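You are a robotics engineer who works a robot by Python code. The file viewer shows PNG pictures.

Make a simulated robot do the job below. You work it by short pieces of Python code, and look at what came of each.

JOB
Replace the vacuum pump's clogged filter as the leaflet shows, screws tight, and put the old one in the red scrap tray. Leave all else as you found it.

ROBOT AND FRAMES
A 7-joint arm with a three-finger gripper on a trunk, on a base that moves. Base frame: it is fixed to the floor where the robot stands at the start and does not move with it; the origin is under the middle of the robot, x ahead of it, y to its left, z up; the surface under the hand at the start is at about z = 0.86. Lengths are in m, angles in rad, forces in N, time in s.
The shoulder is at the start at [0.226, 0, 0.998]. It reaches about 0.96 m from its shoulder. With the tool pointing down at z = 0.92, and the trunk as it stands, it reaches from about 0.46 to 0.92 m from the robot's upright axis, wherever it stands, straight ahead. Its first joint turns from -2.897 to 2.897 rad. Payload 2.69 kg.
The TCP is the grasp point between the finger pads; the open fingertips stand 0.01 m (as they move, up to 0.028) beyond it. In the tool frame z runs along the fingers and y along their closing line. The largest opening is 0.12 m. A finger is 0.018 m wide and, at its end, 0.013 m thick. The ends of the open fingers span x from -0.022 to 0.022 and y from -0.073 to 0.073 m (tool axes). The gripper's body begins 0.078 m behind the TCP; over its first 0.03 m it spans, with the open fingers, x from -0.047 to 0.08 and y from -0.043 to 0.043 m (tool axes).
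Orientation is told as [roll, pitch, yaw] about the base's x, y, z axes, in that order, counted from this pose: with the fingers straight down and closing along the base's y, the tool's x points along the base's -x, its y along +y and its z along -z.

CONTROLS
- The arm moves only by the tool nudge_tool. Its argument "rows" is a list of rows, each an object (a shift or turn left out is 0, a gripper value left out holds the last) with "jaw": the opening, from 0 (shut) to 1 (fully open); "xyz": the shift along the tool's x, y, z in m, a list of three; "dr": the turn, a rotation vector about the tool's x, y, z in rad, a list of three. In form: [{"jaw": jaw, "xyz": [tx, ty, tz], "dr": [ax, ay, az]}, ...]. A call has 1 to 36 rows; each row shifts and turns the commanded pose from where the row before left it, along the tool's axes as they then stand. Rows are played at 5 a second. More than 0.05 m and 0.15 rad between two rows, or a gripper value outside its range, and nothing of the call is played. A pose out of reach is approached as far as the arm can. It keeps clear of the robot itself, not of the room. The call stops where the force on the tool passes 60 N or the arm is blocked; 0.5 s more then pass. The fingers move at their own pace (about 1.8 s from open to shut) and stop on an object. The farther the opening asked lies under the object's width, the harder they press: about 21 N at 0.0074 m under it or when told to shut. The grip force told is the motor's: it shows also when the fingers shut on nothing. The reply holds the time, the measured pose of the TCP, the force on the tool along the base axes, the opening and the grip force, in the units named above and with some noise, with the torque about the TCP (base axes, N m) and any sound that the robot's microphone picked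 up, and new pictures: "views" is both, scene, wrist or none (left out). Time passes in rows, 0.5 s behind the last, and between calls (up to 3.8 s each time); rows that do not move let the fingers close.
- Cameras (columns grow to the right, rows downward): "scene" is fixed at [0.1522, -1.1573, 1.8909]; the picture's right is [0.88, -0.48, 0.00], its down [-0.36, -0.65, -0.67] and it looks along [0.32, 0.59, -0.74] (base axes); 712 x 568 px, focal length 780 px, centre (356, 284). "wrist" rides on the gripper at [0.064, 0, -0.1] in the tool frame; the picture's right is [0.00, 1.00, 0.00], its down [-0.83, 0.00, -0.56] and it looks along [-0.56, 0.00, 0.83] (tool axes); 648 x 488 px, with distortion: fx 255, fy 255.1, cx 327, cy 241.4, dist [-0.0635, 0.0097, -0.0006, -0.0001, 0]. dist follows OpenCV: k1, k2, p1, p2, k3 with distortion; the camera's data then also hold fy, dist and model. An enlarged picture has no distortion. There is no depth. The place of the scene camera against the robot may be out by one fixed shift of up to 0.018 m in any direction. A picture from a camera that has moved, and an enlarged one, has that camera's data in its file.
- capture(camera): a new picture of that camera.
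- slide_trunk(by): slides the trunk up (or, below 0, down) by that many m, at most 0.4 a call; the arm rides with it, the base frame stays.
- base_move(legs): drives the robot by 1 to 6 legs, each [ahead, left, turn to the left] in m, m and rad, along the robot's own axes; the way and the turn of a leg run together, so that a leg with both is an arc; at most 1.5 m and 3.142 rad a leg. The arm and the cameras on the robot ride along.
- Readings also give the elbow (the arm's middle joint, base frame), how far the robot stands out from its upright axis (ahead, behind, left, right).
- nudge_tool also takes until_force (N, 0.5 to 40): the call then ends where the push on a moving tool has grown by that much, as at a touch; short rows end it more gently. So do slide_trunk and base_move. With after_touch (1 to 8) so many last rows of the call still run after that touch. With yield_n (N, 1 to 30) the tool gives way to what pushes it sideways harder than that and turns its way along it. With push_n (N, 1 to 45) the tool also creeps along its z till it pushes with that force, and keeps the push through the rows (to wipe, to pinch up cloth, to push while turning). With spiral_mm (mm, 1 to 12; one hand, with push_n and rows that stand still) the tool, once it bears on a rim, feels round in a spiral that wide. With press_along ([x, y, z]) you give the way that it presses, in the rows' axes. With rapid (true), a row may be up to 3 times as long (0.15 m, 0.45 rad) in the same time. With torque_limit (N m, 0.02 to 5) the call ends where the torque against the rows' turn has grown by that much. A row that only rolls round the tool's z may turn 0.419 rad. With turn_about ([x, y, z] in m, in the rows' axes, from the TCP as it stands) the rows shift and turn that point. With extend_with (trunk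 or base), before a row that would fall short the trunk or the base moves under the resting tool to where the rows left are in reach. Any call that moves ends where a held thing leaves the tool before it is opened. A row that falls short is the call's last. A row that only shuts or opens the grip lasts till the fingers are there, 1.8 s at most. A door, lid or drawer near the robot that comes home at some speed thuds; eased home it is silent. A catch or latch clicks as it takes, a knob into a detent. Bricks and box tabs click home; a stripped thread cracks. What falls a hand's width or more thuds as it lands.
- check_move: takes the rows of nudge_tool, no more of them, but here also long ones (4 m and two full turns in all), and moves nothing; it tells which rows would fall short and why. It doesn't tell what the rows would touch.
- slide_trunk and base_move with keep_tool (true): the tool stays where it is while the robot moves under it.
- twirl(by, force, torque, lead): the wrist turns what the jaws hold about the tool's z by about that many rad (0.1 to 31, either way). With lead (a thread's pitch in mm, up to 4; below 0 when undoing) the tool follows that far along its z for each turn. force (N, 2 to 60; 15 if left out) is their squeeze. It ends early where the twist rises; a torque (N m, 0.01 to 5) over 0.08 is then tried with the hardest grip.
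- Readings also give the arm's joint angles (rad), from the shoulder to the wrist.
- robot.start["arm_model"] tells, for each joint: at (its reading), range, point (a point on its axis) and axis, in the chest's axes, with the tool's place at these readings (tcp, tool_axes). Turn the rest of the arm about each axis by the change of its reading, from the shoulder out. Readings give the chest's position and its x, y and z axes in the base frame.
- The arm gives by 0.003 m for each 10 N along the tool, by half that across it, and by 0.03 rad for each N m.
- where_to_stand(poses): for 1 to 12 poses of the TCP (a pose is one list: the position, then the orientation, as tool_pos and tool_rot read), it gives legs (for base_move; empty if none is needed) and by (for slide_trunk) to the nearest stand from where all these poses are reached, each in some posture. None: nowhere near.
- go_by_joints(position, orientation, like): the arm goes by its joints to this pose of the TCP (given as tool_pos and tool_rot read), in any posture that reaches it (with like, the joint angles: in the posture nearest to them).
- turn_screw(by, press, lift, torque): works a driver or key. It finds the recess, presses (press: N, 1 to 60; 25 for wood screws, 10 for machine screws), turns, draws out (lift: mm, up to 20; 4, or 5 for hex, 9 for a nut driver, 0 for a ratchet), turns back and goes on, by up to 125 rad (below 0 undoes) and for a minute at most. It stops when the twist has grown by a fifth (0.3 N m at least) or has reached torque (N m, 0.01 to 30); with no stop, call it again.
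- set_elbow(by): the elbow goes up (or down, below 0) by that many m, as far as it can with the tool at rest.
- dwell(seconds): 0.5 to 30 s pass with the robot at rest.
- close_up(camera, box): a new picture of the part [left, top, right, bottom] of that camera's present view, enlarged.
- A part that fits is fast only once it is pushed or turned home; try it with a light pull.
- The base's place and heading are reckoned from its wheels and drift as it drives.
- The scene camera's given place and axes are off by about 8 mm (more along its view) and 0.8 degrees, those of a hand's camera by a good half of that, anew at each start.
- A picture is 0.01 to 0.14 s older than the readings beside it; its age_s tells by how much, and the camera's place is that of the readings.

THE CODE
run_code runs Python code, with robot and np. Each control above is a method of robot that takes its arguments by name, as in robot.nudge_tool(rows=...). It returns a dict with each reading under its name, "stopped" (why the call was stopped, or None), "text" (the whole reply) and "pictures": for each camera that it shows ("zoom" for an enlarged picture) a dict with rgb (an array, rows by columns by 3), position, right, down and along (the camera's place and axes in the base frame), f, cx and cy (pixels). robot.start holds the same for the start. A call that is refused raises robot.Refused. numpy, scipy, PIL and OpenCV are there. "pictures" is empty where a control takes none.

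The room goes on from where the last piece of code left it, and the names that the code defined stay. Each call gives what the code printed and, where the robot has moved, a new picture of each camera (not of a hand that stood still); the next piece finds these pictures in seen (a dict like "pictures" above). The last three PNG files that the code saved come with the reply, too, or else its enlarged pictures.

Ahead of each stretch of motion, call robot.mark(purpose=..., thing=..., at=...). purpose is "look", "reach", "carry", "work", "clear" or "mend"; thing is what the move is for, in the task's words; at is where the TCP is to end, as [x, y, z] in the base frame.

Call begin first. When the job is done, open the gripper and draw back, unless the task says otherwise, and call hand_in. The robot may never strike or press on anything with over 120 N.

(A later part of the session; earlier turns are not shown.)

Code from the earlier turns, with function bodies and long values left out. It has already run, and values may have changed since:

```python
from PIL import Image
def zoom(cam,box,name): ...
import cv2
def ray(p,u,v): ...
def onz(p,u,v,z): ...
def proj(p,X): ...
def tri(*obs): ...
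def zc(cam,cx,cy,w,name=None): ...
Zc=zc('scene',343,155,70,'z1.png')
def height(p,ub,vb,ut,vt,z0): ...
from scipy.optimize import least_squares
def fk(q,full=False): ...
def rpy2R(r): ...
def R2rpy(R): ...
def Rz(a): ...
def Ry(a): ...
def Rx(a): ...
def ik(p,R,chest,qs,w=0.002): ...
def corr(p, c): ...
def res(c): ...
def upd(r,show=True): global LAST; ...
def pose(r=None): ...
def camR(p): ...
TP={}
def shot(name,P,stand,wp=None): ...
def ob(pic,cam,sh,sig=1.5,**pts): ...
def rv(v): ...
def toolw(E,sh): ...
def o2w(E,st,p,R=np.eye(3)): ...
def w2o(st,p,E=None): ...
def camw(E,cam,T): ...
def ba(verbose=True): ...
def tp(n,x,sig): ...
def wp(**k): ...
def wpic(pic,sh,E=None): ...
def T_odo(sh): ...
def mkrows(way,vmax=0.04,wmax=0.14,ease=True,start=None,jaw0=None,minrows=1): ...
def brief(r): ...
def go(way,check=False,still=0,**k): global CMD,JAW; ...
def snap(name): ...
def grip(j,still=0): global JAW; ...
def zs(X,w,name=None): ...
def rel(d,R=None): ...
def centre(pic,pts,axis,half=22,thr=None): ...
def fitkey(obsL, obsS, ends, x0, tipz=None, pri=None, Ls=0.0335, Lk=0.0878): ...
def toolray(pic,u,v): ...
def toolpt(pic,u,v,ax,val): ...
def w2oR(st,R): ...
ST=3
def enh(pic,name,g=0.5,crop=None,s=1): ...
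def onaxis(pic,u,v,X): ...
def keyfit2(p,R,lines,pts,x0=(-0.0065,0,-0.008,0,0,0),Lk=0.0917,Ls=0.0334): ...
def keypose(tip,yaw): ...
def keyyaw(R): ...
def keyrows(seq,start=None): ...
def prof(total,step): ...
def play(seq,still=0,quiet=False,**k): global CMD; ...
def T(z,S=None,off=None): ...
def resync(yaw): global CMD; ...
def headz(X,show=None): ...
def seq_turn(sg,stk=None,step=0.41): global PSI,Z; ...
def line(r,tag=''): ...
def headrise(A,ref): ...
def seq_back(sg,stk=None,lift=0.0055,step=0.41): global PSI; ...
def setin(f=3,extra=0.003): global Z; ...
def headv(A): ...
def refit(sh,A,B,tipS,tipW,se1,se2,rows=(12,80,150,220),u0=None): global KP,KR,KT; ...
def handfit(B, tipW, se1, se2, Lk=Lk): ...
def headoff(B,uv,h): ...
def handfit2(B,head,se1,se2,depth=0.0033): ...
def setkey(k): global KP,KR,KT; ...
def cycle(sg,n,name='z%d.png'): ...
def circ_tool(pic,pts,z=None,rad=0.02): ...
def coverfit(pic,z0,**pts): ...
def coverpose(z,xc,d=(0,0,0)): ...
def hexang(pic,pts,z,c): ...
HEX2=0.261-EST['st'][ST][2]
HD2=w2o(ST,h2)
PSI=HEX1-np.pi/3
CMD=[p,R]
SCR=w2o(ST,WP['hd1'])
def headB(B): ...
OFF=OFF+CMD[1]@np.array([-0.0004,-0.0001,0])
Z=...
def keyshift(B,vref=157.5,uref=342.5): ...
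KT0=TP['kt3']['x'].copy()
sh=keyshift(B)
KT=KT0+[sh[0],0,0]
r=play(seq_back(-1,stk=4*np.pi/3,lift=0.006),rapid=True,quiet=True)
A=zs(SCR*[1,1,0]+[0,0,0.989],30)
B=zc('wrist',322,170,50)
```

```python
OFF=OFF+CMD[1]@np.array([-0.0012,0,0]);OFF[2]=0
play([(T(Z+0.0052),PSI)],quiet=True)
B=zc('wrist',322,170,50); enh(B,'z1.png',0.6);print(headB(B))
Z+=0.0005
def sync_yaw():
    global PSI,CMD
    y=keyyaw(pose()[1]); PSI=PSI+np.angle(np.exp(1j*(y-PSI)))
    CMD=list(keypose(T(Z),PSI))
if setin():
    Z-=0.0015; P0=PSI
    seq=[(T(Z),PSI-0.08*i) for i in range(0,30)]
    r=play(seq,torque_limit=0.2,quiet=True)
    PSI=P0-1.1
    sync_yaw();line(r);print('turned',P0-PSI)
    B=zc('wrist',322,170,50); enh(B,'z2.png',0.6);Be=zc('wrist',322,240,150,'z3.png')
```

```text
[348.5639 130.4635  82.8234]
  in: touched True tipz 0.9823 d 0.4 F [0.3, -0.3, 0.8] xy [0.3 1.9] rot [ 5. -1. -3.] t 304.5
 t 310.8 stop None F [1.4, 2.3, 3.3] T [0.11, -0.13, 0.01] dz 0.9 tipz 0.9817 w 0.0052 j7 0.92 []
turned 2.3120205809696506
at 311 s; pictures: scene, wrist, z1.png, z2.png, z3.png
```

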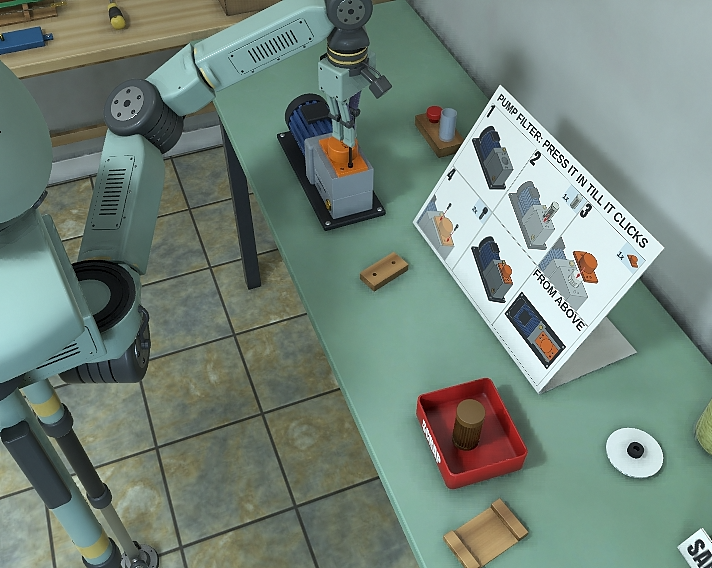

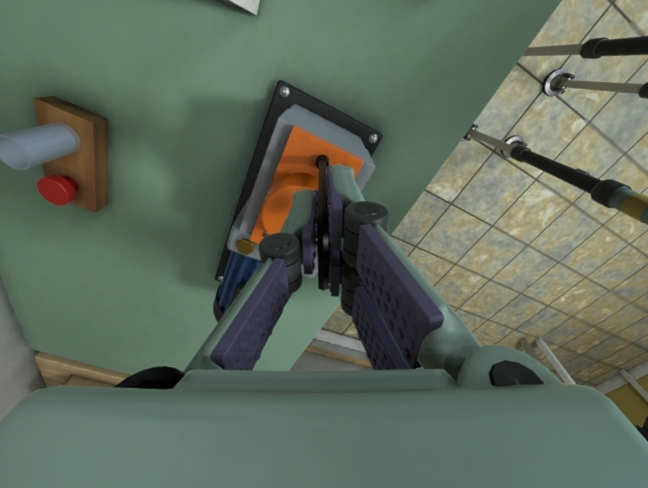

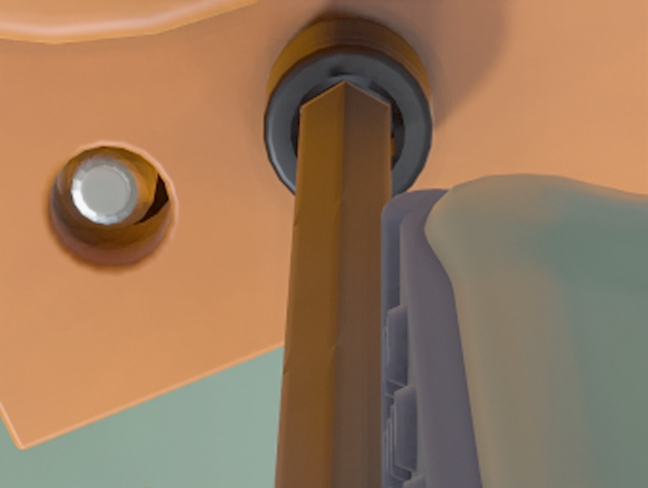

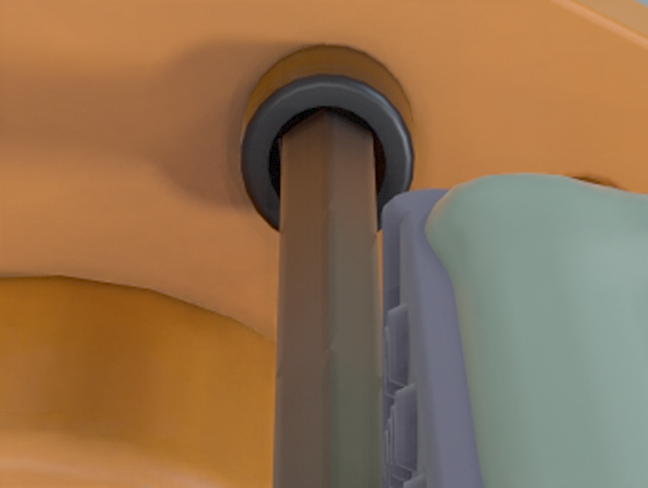

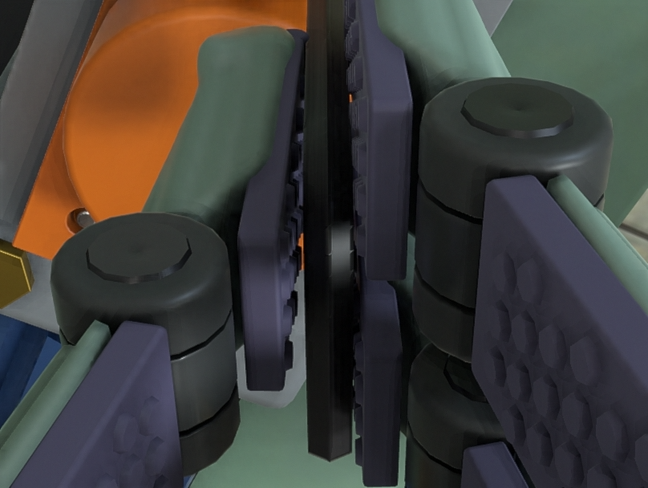

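```python
A=zs(SCR*[1,1,0]+[0,0,0.989],30);print('head v',headv(A),keyshift(B))
OFF=OFF+[0.0005,0.0009,0]
P0=PSI
seq=[(T(Z),PSI-0.08*i) for i in range(1,24)]
r=play(seq,torque_limit=0.2,quiet=True)
PSI=P0-0.9
sync_yaw();line(r);print('turned',P0-PSI,PSI)
B=zc('wrist',322,170,50); enh(B,'z2.png',0.6);Be=zc('wrist',322,240,150,'z3.png');A=zs(SCR*[1,1,0]+[0,0,0.989],30);enh(A,'z1.png',0.6);print('head v',headv(A),keyshift(B))
```

```text
head v 335.5 [-0.     -0.0009  0.    ]
 t 315.8 stop None F [-0.7, 0.0, 3.6] T [0.02, 0.09, 0.0] dz 2.3 tipz 0.9831 w 0.0052 j7 2.752 []
turned 1.8439399079679184 -6.247170284151179
head v 336.5 [-0.0006 -0.0003  0.    ]
at 316 s; pictures: scene, wrist, z2.png, z3.png, z1.png
```

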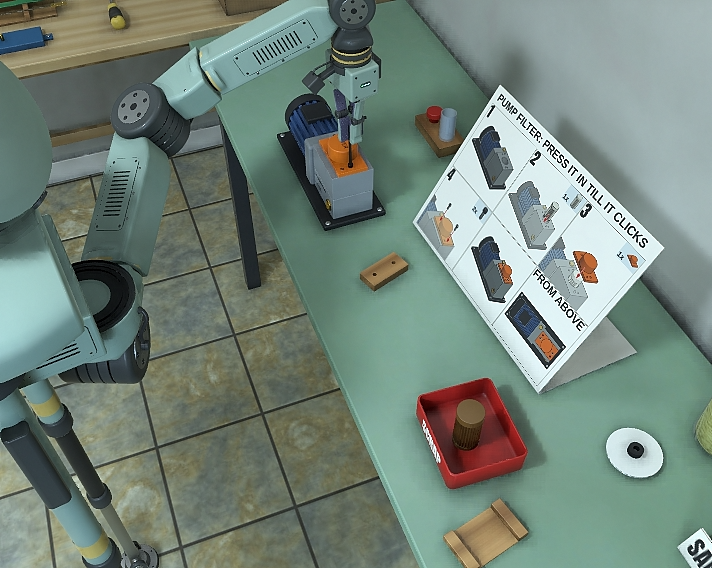

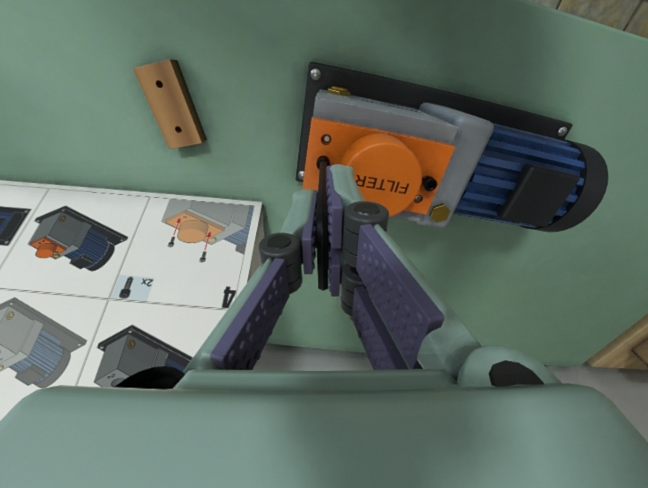

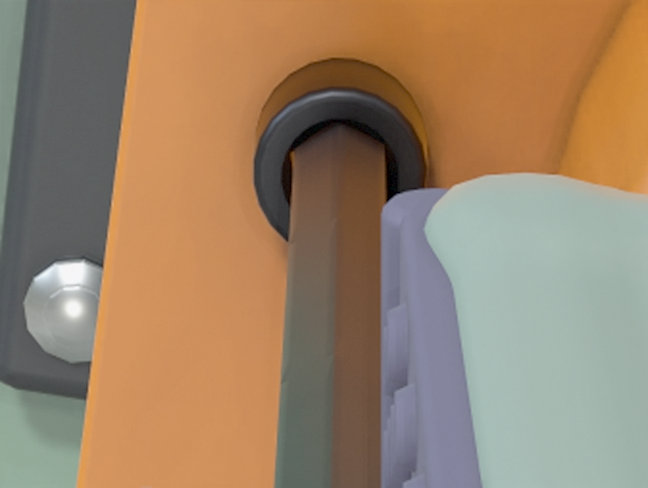

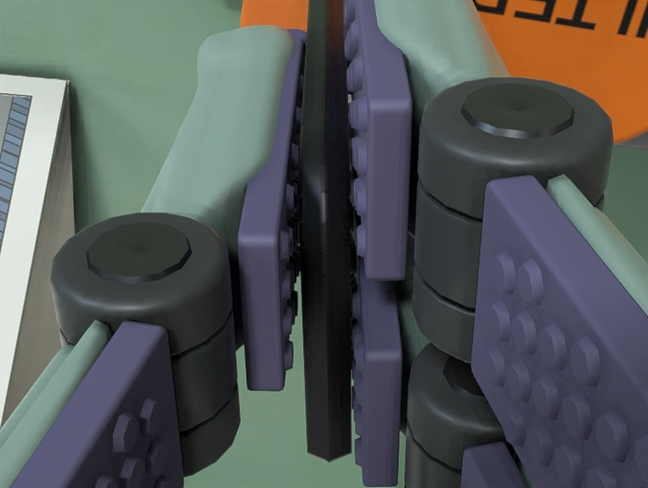

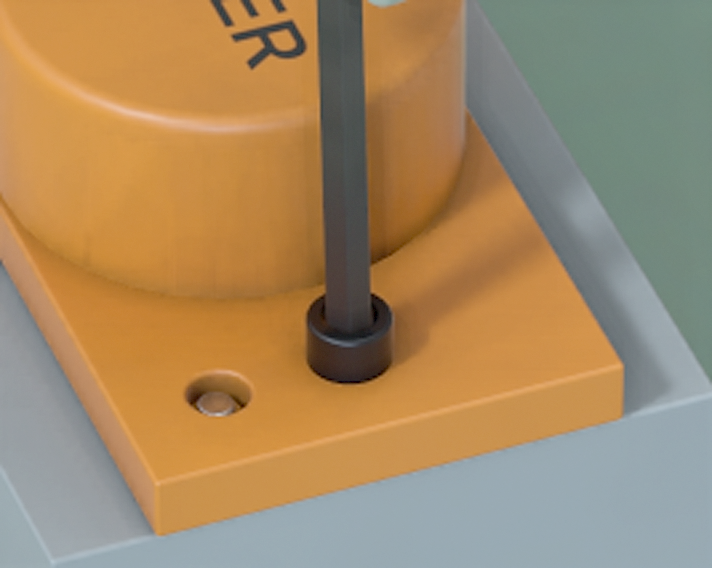

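```python
sh=keyshift(B);KT=KT0+[sh[0],0,0]; KR=rv([0,0.0037+sh[0]/0.07,0])
Z+=0.0015
r=play(seq_back(-1,stk=np.pi,lift=0.0055),rapid=True,quiet=True);line(r)
A=zs(SCR*[1,1,0]+[0,0,0.989],30); enh(A,'z1.png',0.6);B=zc('wrist',322,170,50); enh(B,'z2.png',0.6);print(headB(B))
```

```text
t 318.6 stop None F [-0.1, 0.2, 0.1] T [0.0, 0.02, 0.0] dz -0.3 tipz 0.9876 w 0.0052 j7 -0.337 []
[366.2509 138.1172  81.6789]
at 319 s; pictures: scene, wrist, z1.png, z2.png
```

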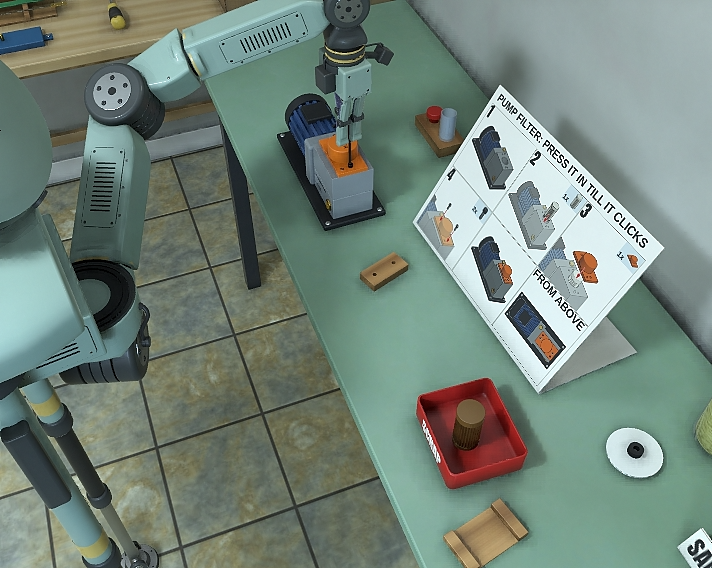

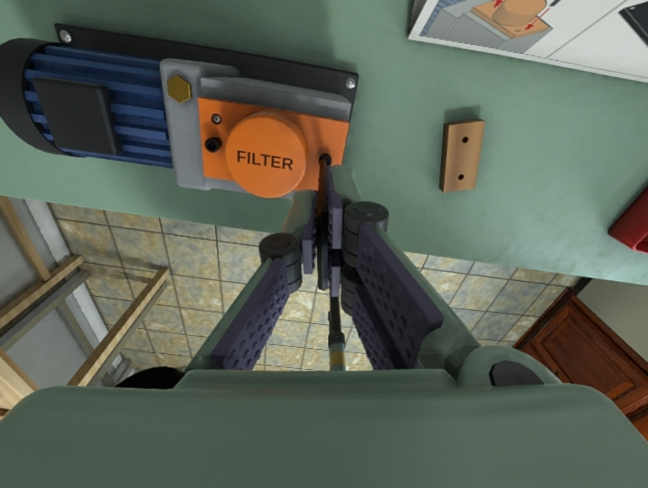

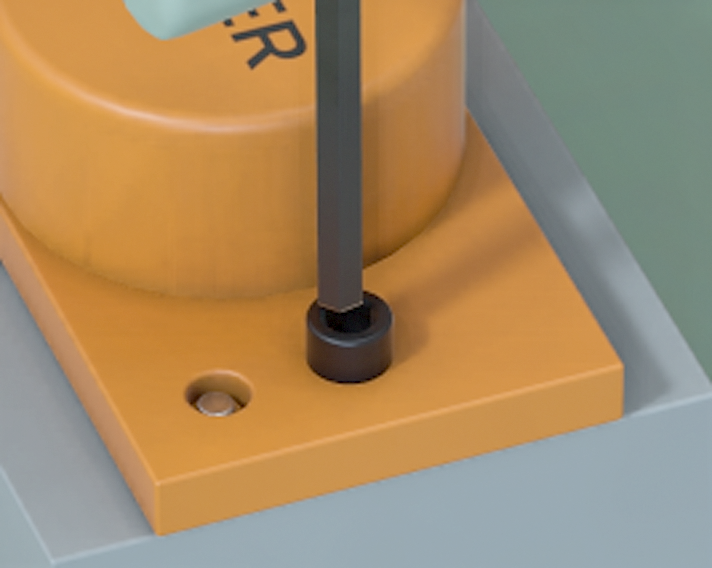

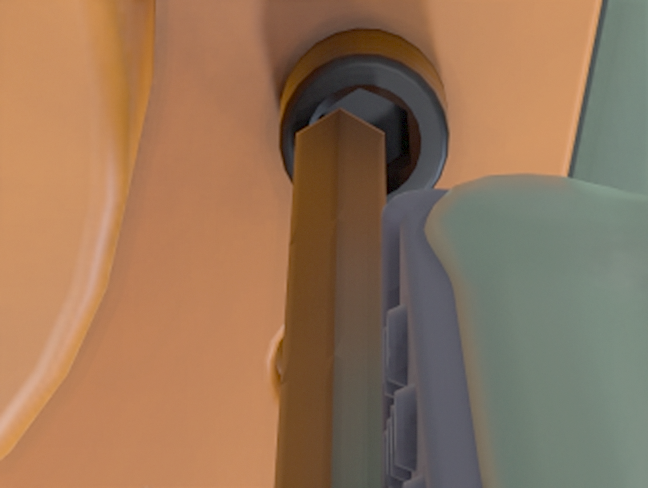

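```python
OFF=OFF+CMD[1]@np.array([0.0004,0.0013,0]);OFF[2]=0
play([(T(Z+0.005),PSI)],quiet=True)
B=zc('wrist',322,170,50); enh(B,'z1.png',0.6);print(headB(B))
if setin():
    Z-=0.001; P0=PSI
    seq=[(T(Z),PSI-0.07*i) for i in range(0,24)]
    r=play(seq,torque_limit=0.2,quiet=True)
    PSI=P0-0.8
    sync_yaw();line(r);print('turned',P0-PSI)
    B=zc('wrist',322,170,50); enh(B,'z2.png',0.6);Be=zc('wrist',322,240,150,'z3.png');A=zs(SCR*[1,1,0]+[0,0,0.989],30);print('head v',headv(A),keyshift(B))
```

```text
[346.186  141.5643  80.6065]
  in: touched True tipz 0.9809 d -1.5 F [0.5, 1.4, 0.9] xy [-1.4  2. ] rot [ 4. -3.  4.] t 320.5
 t 324.0 stop stopped in row 11: the torque grew by the amount asked; the commanded pose is now the measured one F [0.8, -0.3, 0.2] T [0.0, 0.0, 0.02] dz 1.9 tipz 0.9818 w 0.0052 j7 0.265 []
turned 0.6255734792850132
head v 337.0 [-0.0008  0.0005  0.    ]
at 324 s; pictures: scene, wrist, z1.png, z2.png, z3.png
```

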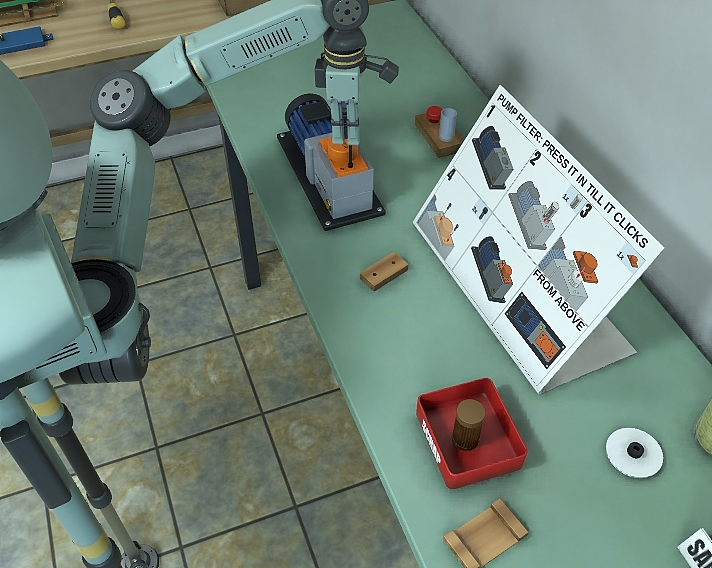

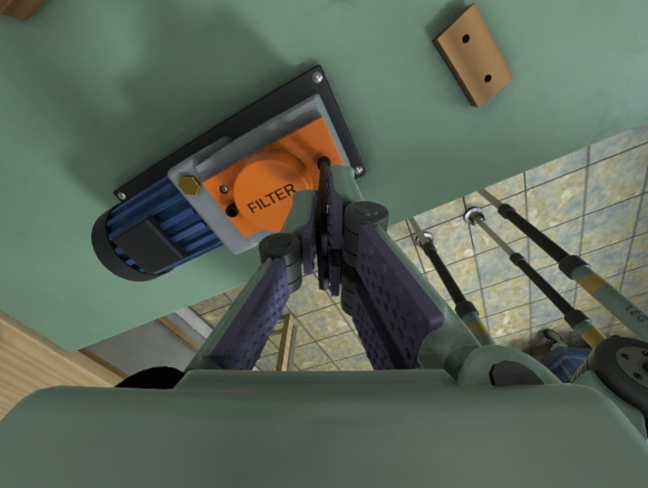

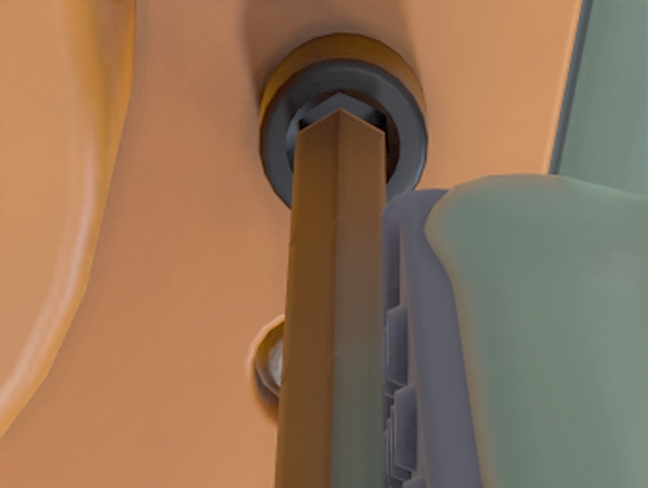

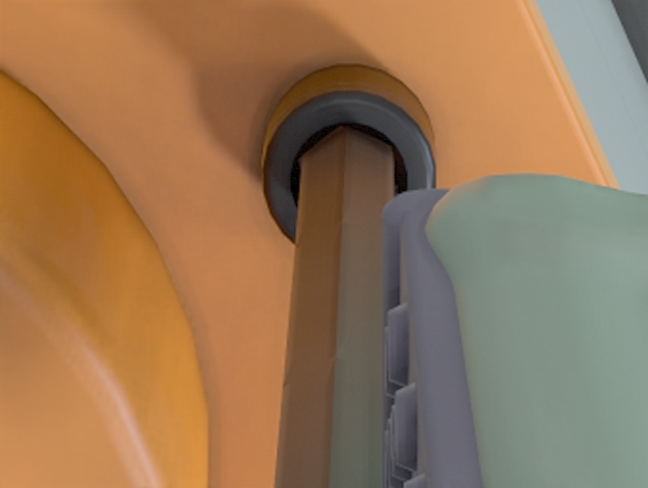

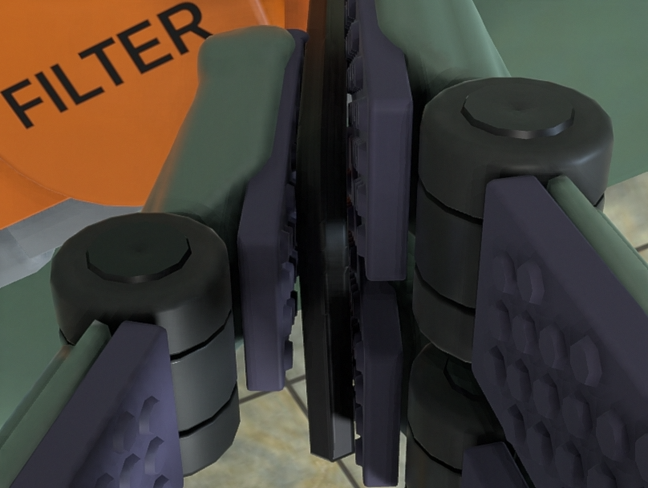

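```python
sh=keyshift(B);KT=KT0+[sh[0],0,0]; KR=rv([0,0.0037+sh[0]/0.07,0])
def twist(a,dz=0.0,n=1,still=2,**k):
    global CMD
    ax=KR[:,2]; rows=[]
    for i in range(n):
        Rr=rv(ax*a/n); t=KT-Rr@KT+ax*dz/n
        rows.append(dict(xyz=[float(v) for v in t],dr=[float(v) for v in ax*a/n])); CMD=[CMD[0]+CMD[1]@t,CMD[1]@Rr]
    r=upd(robot.nudge_tool(rows=rows+[dict(xyz=[0,0,0])]*still,**k),False)
    if r['stopped']: CMD=list(pose(r))
    ex=[l for l in r['text'].split('\n') if l.startswith(('mean','heard','stopped'))]
    print('yaw %.3f'%keyyaw(pose(r)[1]),'T',r['ft_torque'],'F',r['wrist_force'],'w',r['gripper_width'],'g',r['grasp_force'],ex)
    return r
CMD=list(pose()); print(keyyaw(CMD[1]))
r=twist(0.05,0.0012,still=0)
for i in range(6):
    if r['ft_torque'][2]>0.42 or r['gripper_width']>0.0075 or 'heard' in r['text']: break
    r=twist(0.04,still=0)
B=zc('wrist',322,170,50); enh(B,'z2.png',0.6);Be=zc('wrist',322,240,150,'z3.png')
```

```text
2.5520527719795223
yaw 2.507 T [0.06, -0.03, 0.22] F [-0.1, -0.9, 2.4] w 0.0052 g 19.1 []
yaw 2.470 T [0.07, -0.03, 0.24] F [1.1, 0.3, 3.3] w 0.0052 g 19.0 []
yaw 2.433 T [0.16, -0.03, 0.26] F [1.3, -0.1, 1.8] w 0.0052 g 19.8 []
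yaw 2.398 T [0.1, -0.03, 0.29] F [0.5, 0.5, 2.1] w 0.0052 g 19.6 []
yaw 2.355 T [0.18, -0.02, 0.31] F [0.9, -0.1, 1.9] w 0.0052 g 19.6 []
yaw 2.317 T [0.06, -0.1, 0.35] F [1.1, 0.7, 1.7] w 0.0052 g 19.0 []
yaw 2.278 T [0.22, -0.11, 0.36] F [1.4, 0.2, 2.4] w 0.0056 g 19.7 []
at 328 s; pictures: scene, wrist, z2.png, z3.png
```

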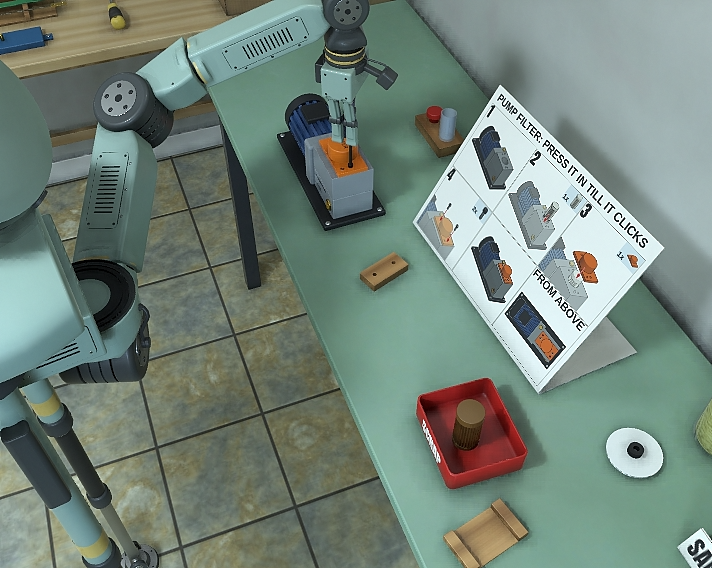

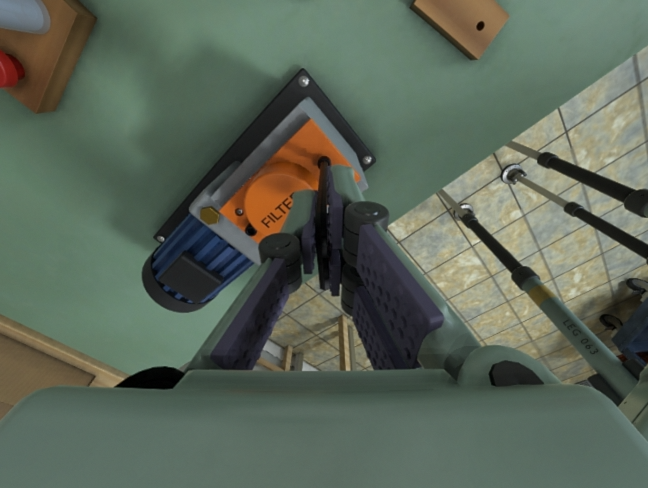

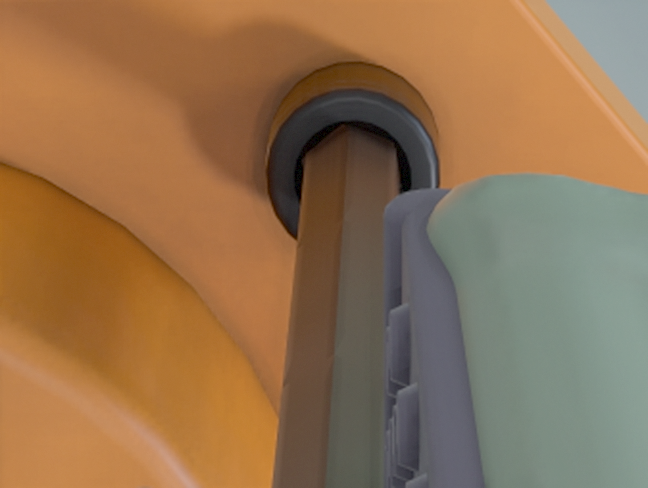

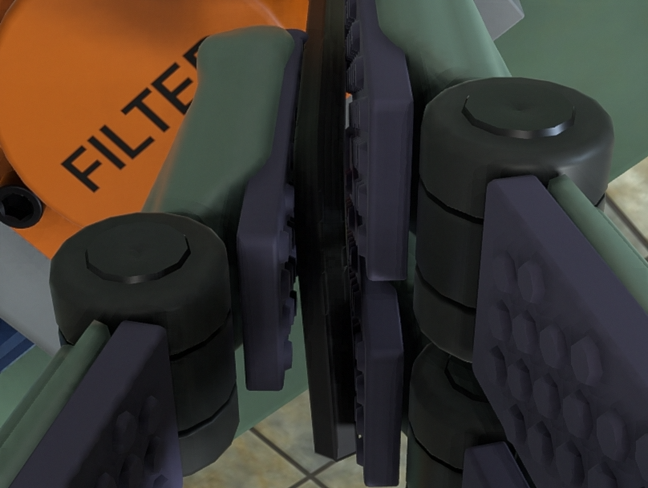

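```python
Zn=zc('scene',343,155,70)
def edges(pic):
    im=pic['rgb'].astype(np.float32); R=im[...,0]; out=[]
    for u in range(415,453,3):
        s=R[398:430,u-1:u+2].mean(1); lo=np.percentile(s[:8],50); hi=np.percentile(s[-6:],50); th=(lo+hi)/2
        i=np.where(s<th)[0].max(); out.append(398+i+(th-s[i])/(s[i+1]-s[i]))
    return np.array(out)
def ref(pic):
    im=pic['rgb'].astype(np.float32)[430:560,560:700,1]; return im
print(edges(Zc).round(2),edges(Zn).round(2),(edges(Zn)-edges(Zc)).mean())
print(cv2.phaseCorrelate(Zc['rgb'][425:565,610:710,1].astype(np.float32),Zn['rgb'][425:565,610:710,1].astype(np.float32)))
a=np.concatenate([Zc['rgb'][340:440,383:483],Zn['rgb'][340:440,383:483]],1); Image.fromarray(cv2.resize((255*(a/255.)**.6).astype(np.uint8),None,fx=6,fy=6,interpolation=cv2.INTER_CUBIC)).save('z1.png')
```

```text
[414.63 415.76 417.21 417.64 418.51 418.75 418.74 418.66 417.95 417.48 416.76 415.6  414.18] [414.75 415.72 417.15 417.68 418.57 418.75 418.73 418.68 418.06 417.57 416.79 415.6  414.17] 0.026584930431384306
((0.09142021714077941, 0.22333058167451725), 0.8646206487549676)
at 328 s; pictures: z1.png
```

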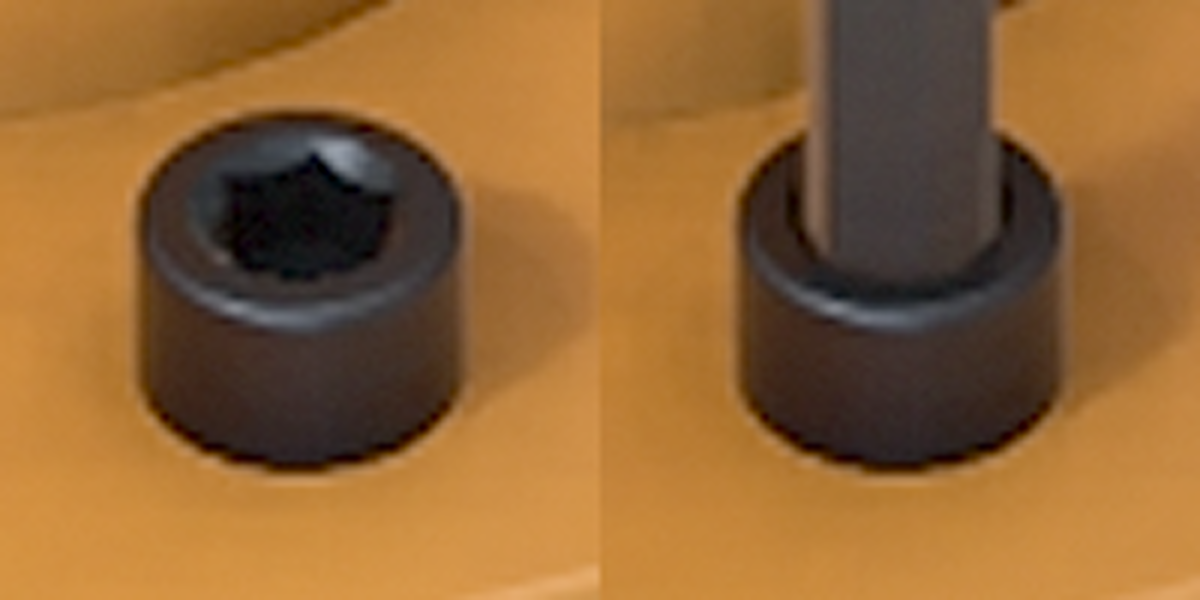

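```python
def topedge(pic,us):
    R=pic['rgb'].astype(np.float32)[...,0]; out=[]
    for u in us:
        s=R[352:378,u]; lo=np.percentile(s[-5:],50); j=np.where(s<(lo+s.max())/2)[0].min(); hi=s[max(0,j-6):j-2].mean(); th=(lo+hi)/2
        i=np.where(s<th)[0].min(); out.append(352+i-(th-s[i])/(s[i-1]-s[i]))
    return np.array(out)
us=[409,410,411,412,413,414,415,452,453,454,455,456,457]
print((topedge(Zn,us)-topedge(Zc,us)).round(2))
def hl(pic):
    b=pic['rgb'].astype(np.float32)[386:402,424:444,2].mean(1); b=b-np.median(b); b[b<0]=0; i=b.argmax(); w=b[i-2:i+3]; return 386+(w*np.arange(i-2,i+3)).sum()/w.sum()
print(hl(Zc),hl(Zn))
```

```text
[-0.08 -0.04  0.14  0.06 -0.02  0.02  0.19 -0.01 -0.02  0.   -0.04 -0.03  0.01]
392.0158974794069 392.20901798280096
at 328 s; pictures: none, as the robot has not moved
```

```python
for i in range(4):
    r=twist(0.04,still=0)
    if r['ft_torque'][2]>0.45 or r['gripper_width']>0.0068 or 'heard' in r['text']: break
B=zc('wrist',322,170,50); enh(B,'z2.png',0.6);Be=zc('wrist',322,240,150,'z3.png')
```

```text
yaw 2.235 T [0.06, -0.1, 0.39] F [0.1, -0.3, 2.7] w 0.0056 g 19.2 []
yaw 2.199 T [0.22, -0.11, 0.41] F [1.1, -0.9, 3.3] w 0.0056 g 19.5 []
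yaw 2.155 T [0.07, -0.18, 0.41] F [1.2, -1.1, 2.8] w 0.0056 g 19.6 []
yaw 2.120 T [0.09, -0.25, 0.49] F [1.0, 0.0, 3.9] w 0.0056 g 19.7 []
at 330 s; pictures: scene, wrist, z2.png, z3.png
```

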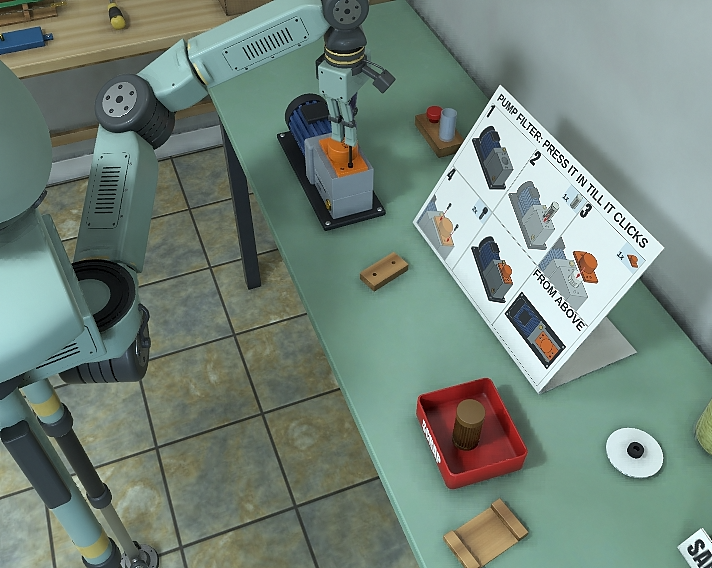

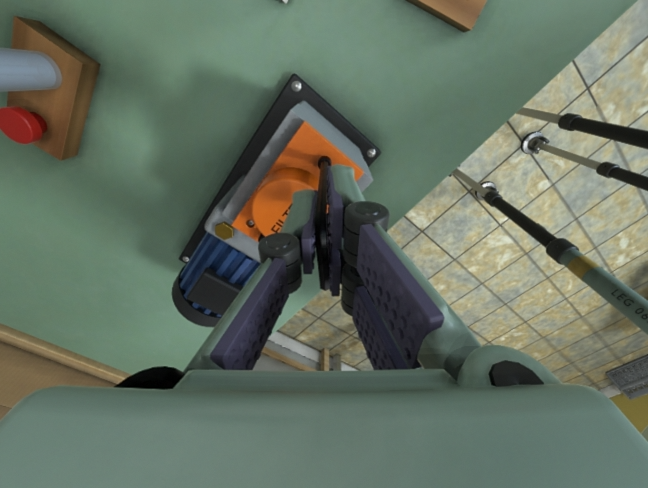

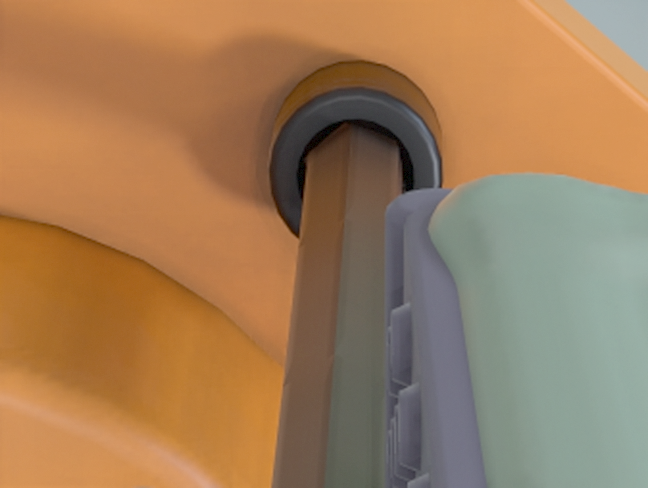

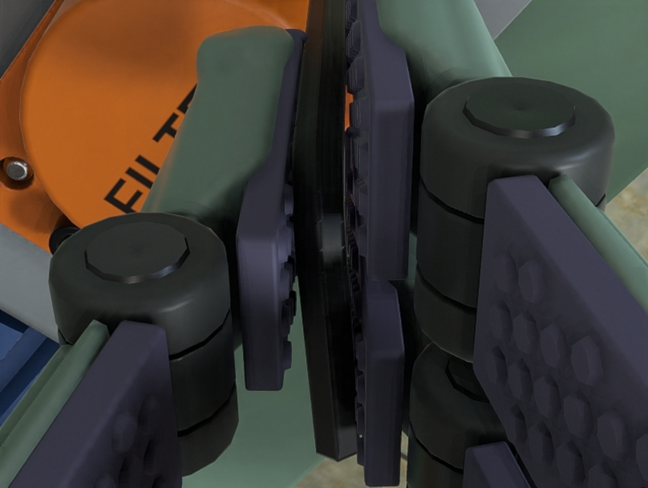

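```python
r=twist(-0.06,still=0)
if r['ft_torque'][2]>0.12: r=twist(-0.03,still=0)
B=zc('wrist',322,170,50);sh=keyshift(B);print(sh)
KT=KT0+[sh[0],0,0]; KR=rv([0,0.0037+sh[0]/0.07,0])
CMD=list(pose());tip0=CMD[0]+CMD[1]@KT;PSI=keyyaw(CMD[1])-2*np.pi
SCR=HD2.copy();HZ=0.989;OFF=np.zeros(3);PSI2=HEX2-np.pi/3
way=[keypose(tip0+[0,0,0.008],PSI),keypose([tip0[0],tip0[1]+0.002,1.012],PSI+0.9),keypose([SCR[0],SCR[1]-0.003,1.012],PSI2-0.7),keypose(T(HZ+0.004),PSI2)]
go(way,check=True,vmax=0.012)
robot.mark(purpose='reach',thing='second cover screw',at=[float(v) for v in way[-1][0]])
r=go(way,vmax=0.012,still=1);PSI=PSI2
W50=snap('s50');B=zc('wrist',322,170,50); enh(B,'z2.png',0.6);Wp50=zc('wrist',290,170,200,'z3.png');A=zs(SCR*[1,1,0]+[0,0,0.993],30); enh(A,'z1.png',0.6);print(headB(B))
```

```text
yaw 2.162 T [-0.04, -0.03, 0.07] F [-0.7, -1.0, 3.4] w 0.0048 g 20.0 []
[-0.0008  0.0004  0.    ]
26 rows every row is in reach
t 335.7 stop None pos [ 0.6558 -0.1392  1.0741] rot [-0.005, 0.007, -0.795] F [-0.5, 0.0, 0.8] T [0.02, 0.0, -0.02] w 0.0048 g 19.4 
 q [-1.058, 2.128, 1.559, 1.021, 1.089, 1.869, -2.384] dev mm [ 1.1 -0.9 -1.8] mrad [-4.1  2.9 -5.4]
  ["joints allow a turn about the tool's z of: [5.411, -0.524]"]
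[340.4287 126.9651  83.1169]
at 336 s; pictures: scene, wrist, z2.png, z3.png, z1.png
```

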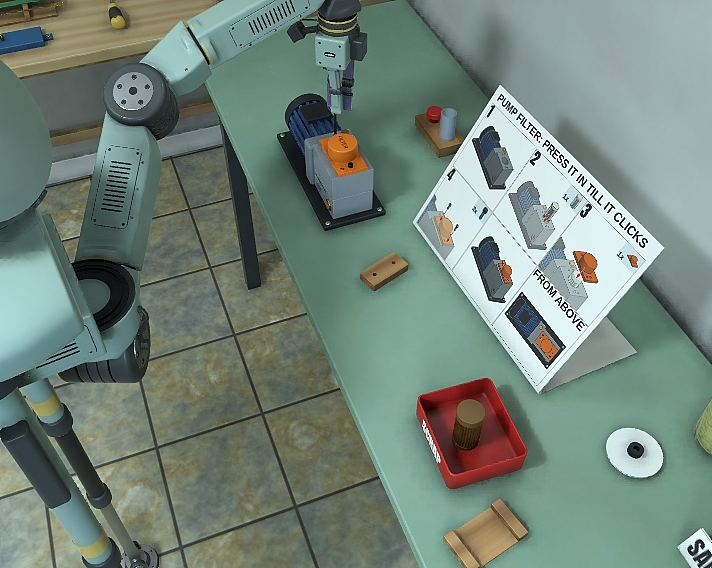

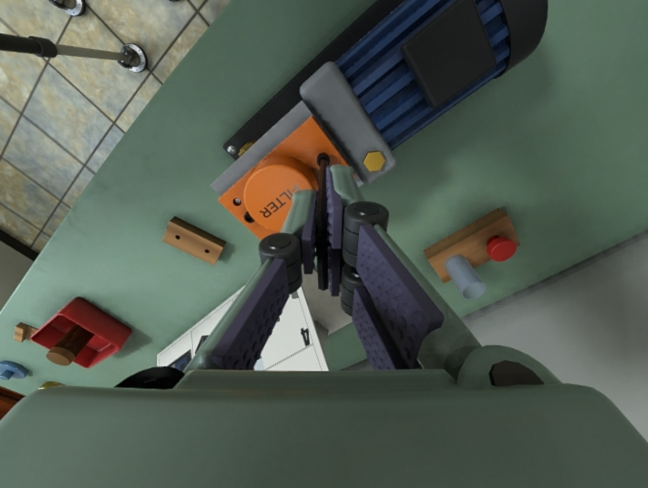

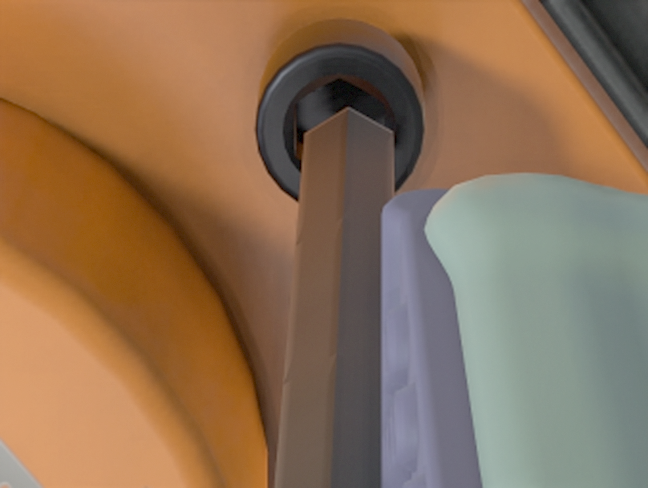

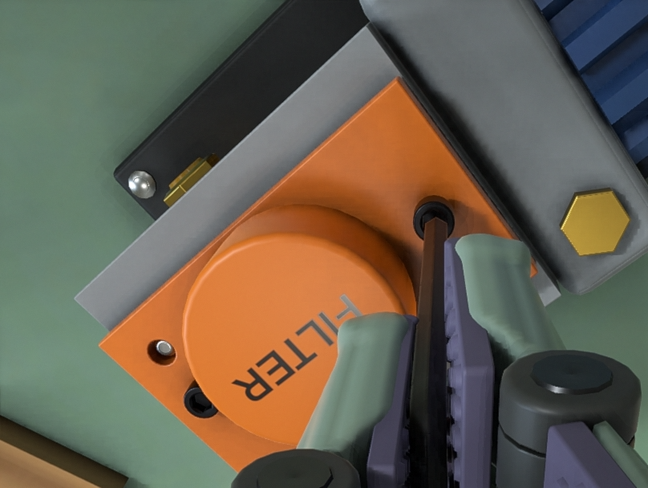

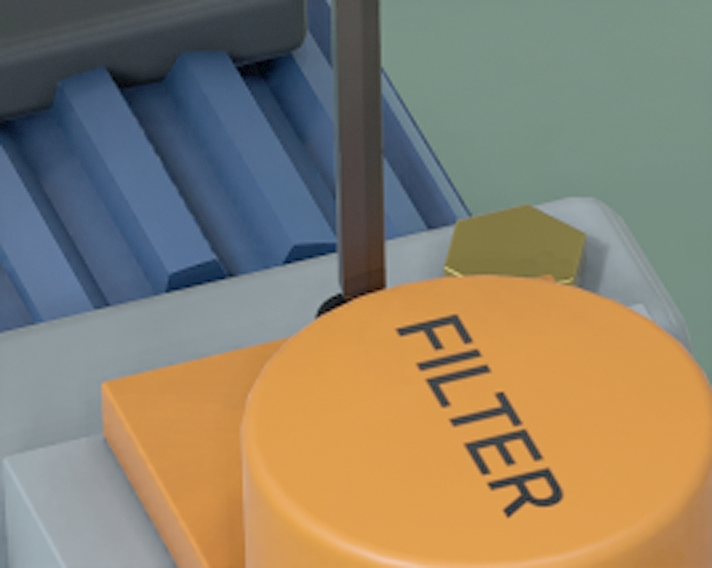

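```python
ob(Wp50,'w','s50',1.5,gA=(75,298),gD=(370,24),pin1=(164,347.5));ba(False)
KT=KT0+[-0.00045,0.0003,0];KR=rv([-0.004,0.0037-0.0064,0])
p,R=T_odo('s50');tip=p+R@KT; hd=w2o(ST,onz(wpic(B,'s50'),340.4,127,0.989));print((hd-tip)*1000,hd,HD2)
CMD=[p,R];SCR=hd;Z=HZ-0.0031
robot.mark(purpose='work',thing='second cover screw',at=[float(v) for v in keypose(T(Z),PSI)[0]])
if setin():
    B=zc('wrist',322,170,50); enh(B,'z1.png',0.6);print(keyshift(B))
    Z-=0.0008
    r=play(seq_turn(-1,step=0.3),rapid=True,quiet=True,torque_limit=0.2);line(r);Z+=0.0008
    B=zc('wrist',322,170,50); enh(B,'z2.png',0.6);print(keyshift(B));A=zs(SCR*[1,1,0]+[0,0,0.993],30); enh(A,'z3.png',0.6)
```

```text
[-0.9187  0.3061 -2.7448] [ 0.6498 -0.1338  0.989 ] [ 0.6502 -0.1333  0.9892]
  in: touched True tipz 0.9849 d -1.0 F [0.9, -0.1, 0.5] xy [-0.  -0.3] rot [4. 3. 6.] t 337.3
[-0.0016  0.0003  0.    ]
 t 341.8 stop None F [1.0, 0.2, 2.5] T [0.0, -0.01, 0.01] dz 1.0 tipz 0.9843 w 0.0048 j7 2.796 []
[-0.0014  0.0001  0.    ]
at 342 s; pictures: scene, wrist, z1.png, z2.png, z3.png
```

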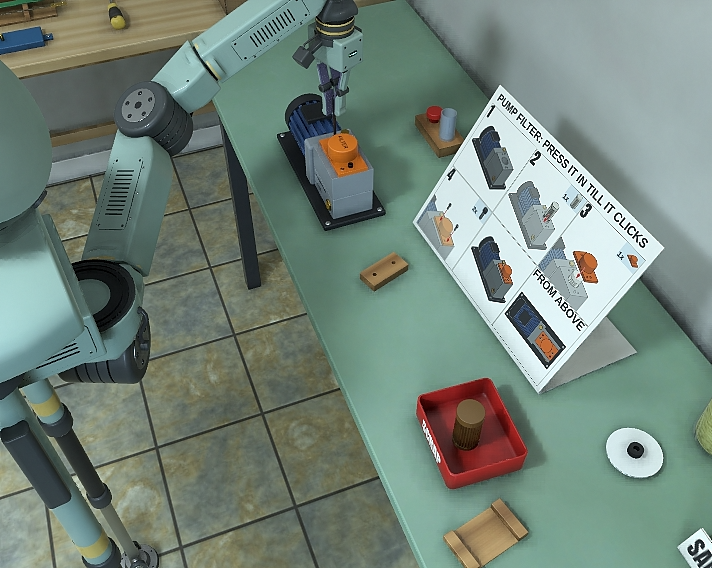

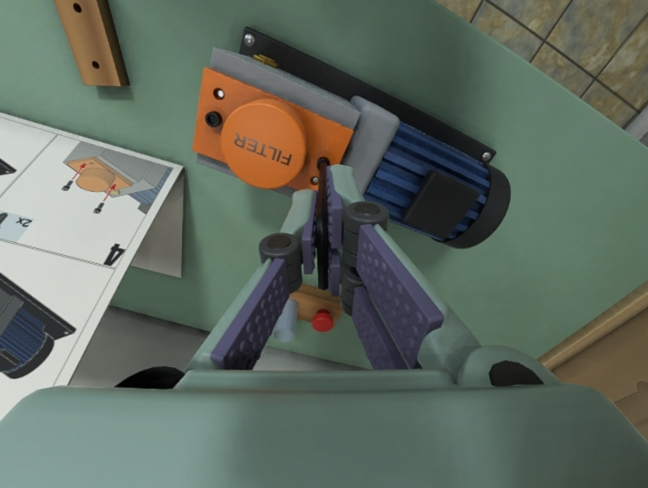

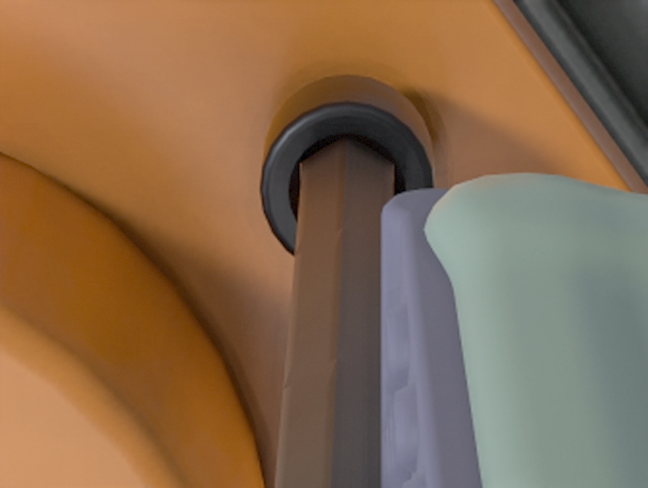

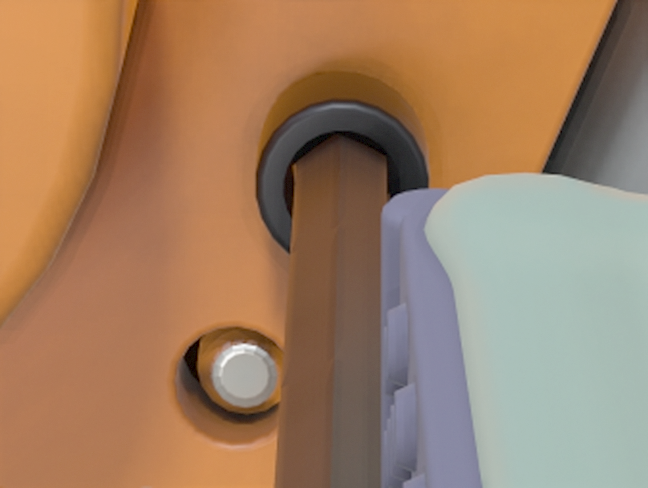

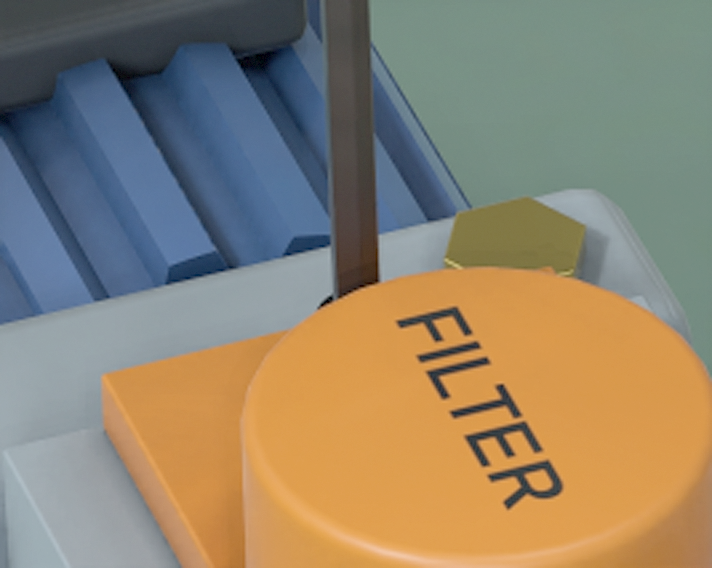

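```python
def rekey(B):
    global KT,KR
    sh=keyshift(B);KT=KT0+[sh[0],0,0]; KR=rv([0,0.0037+sh[0]/0.07,0]); return sh
def tipB(B):
    im=B['rgb'].astype(np.float32); w=im[...,0]-im[...,2]; h=headB(B); best=None
    for u in range(325,365):
        col=w[:,u-1:u+2].mean(1); v=260
        while v>int(h[1]-70) and col[v-3:v].max()>7: v-=1
        if best is None or v<best[1]: best=(u,v)
    return best,h
rekey(B)
r=play(seq_back(-1,lift=0.006),rapid=True,quiet=True);line(r)
B=zc('wrist',322,170,50); enh(B,'z2.png',0.6);print(tipB(B))
```

```text
t 345.4 stop None F [0.1, -0.1, -0.6] T [-0.01, -0.01, 0.0] dz -0.1 tipz 0.9900 w 0.0048 j7 -2.4 []
((346, 121), array([350.7346, 172.6887,  82.3974]))
at 345 s; pictures: scene, wrist, z2.png
```

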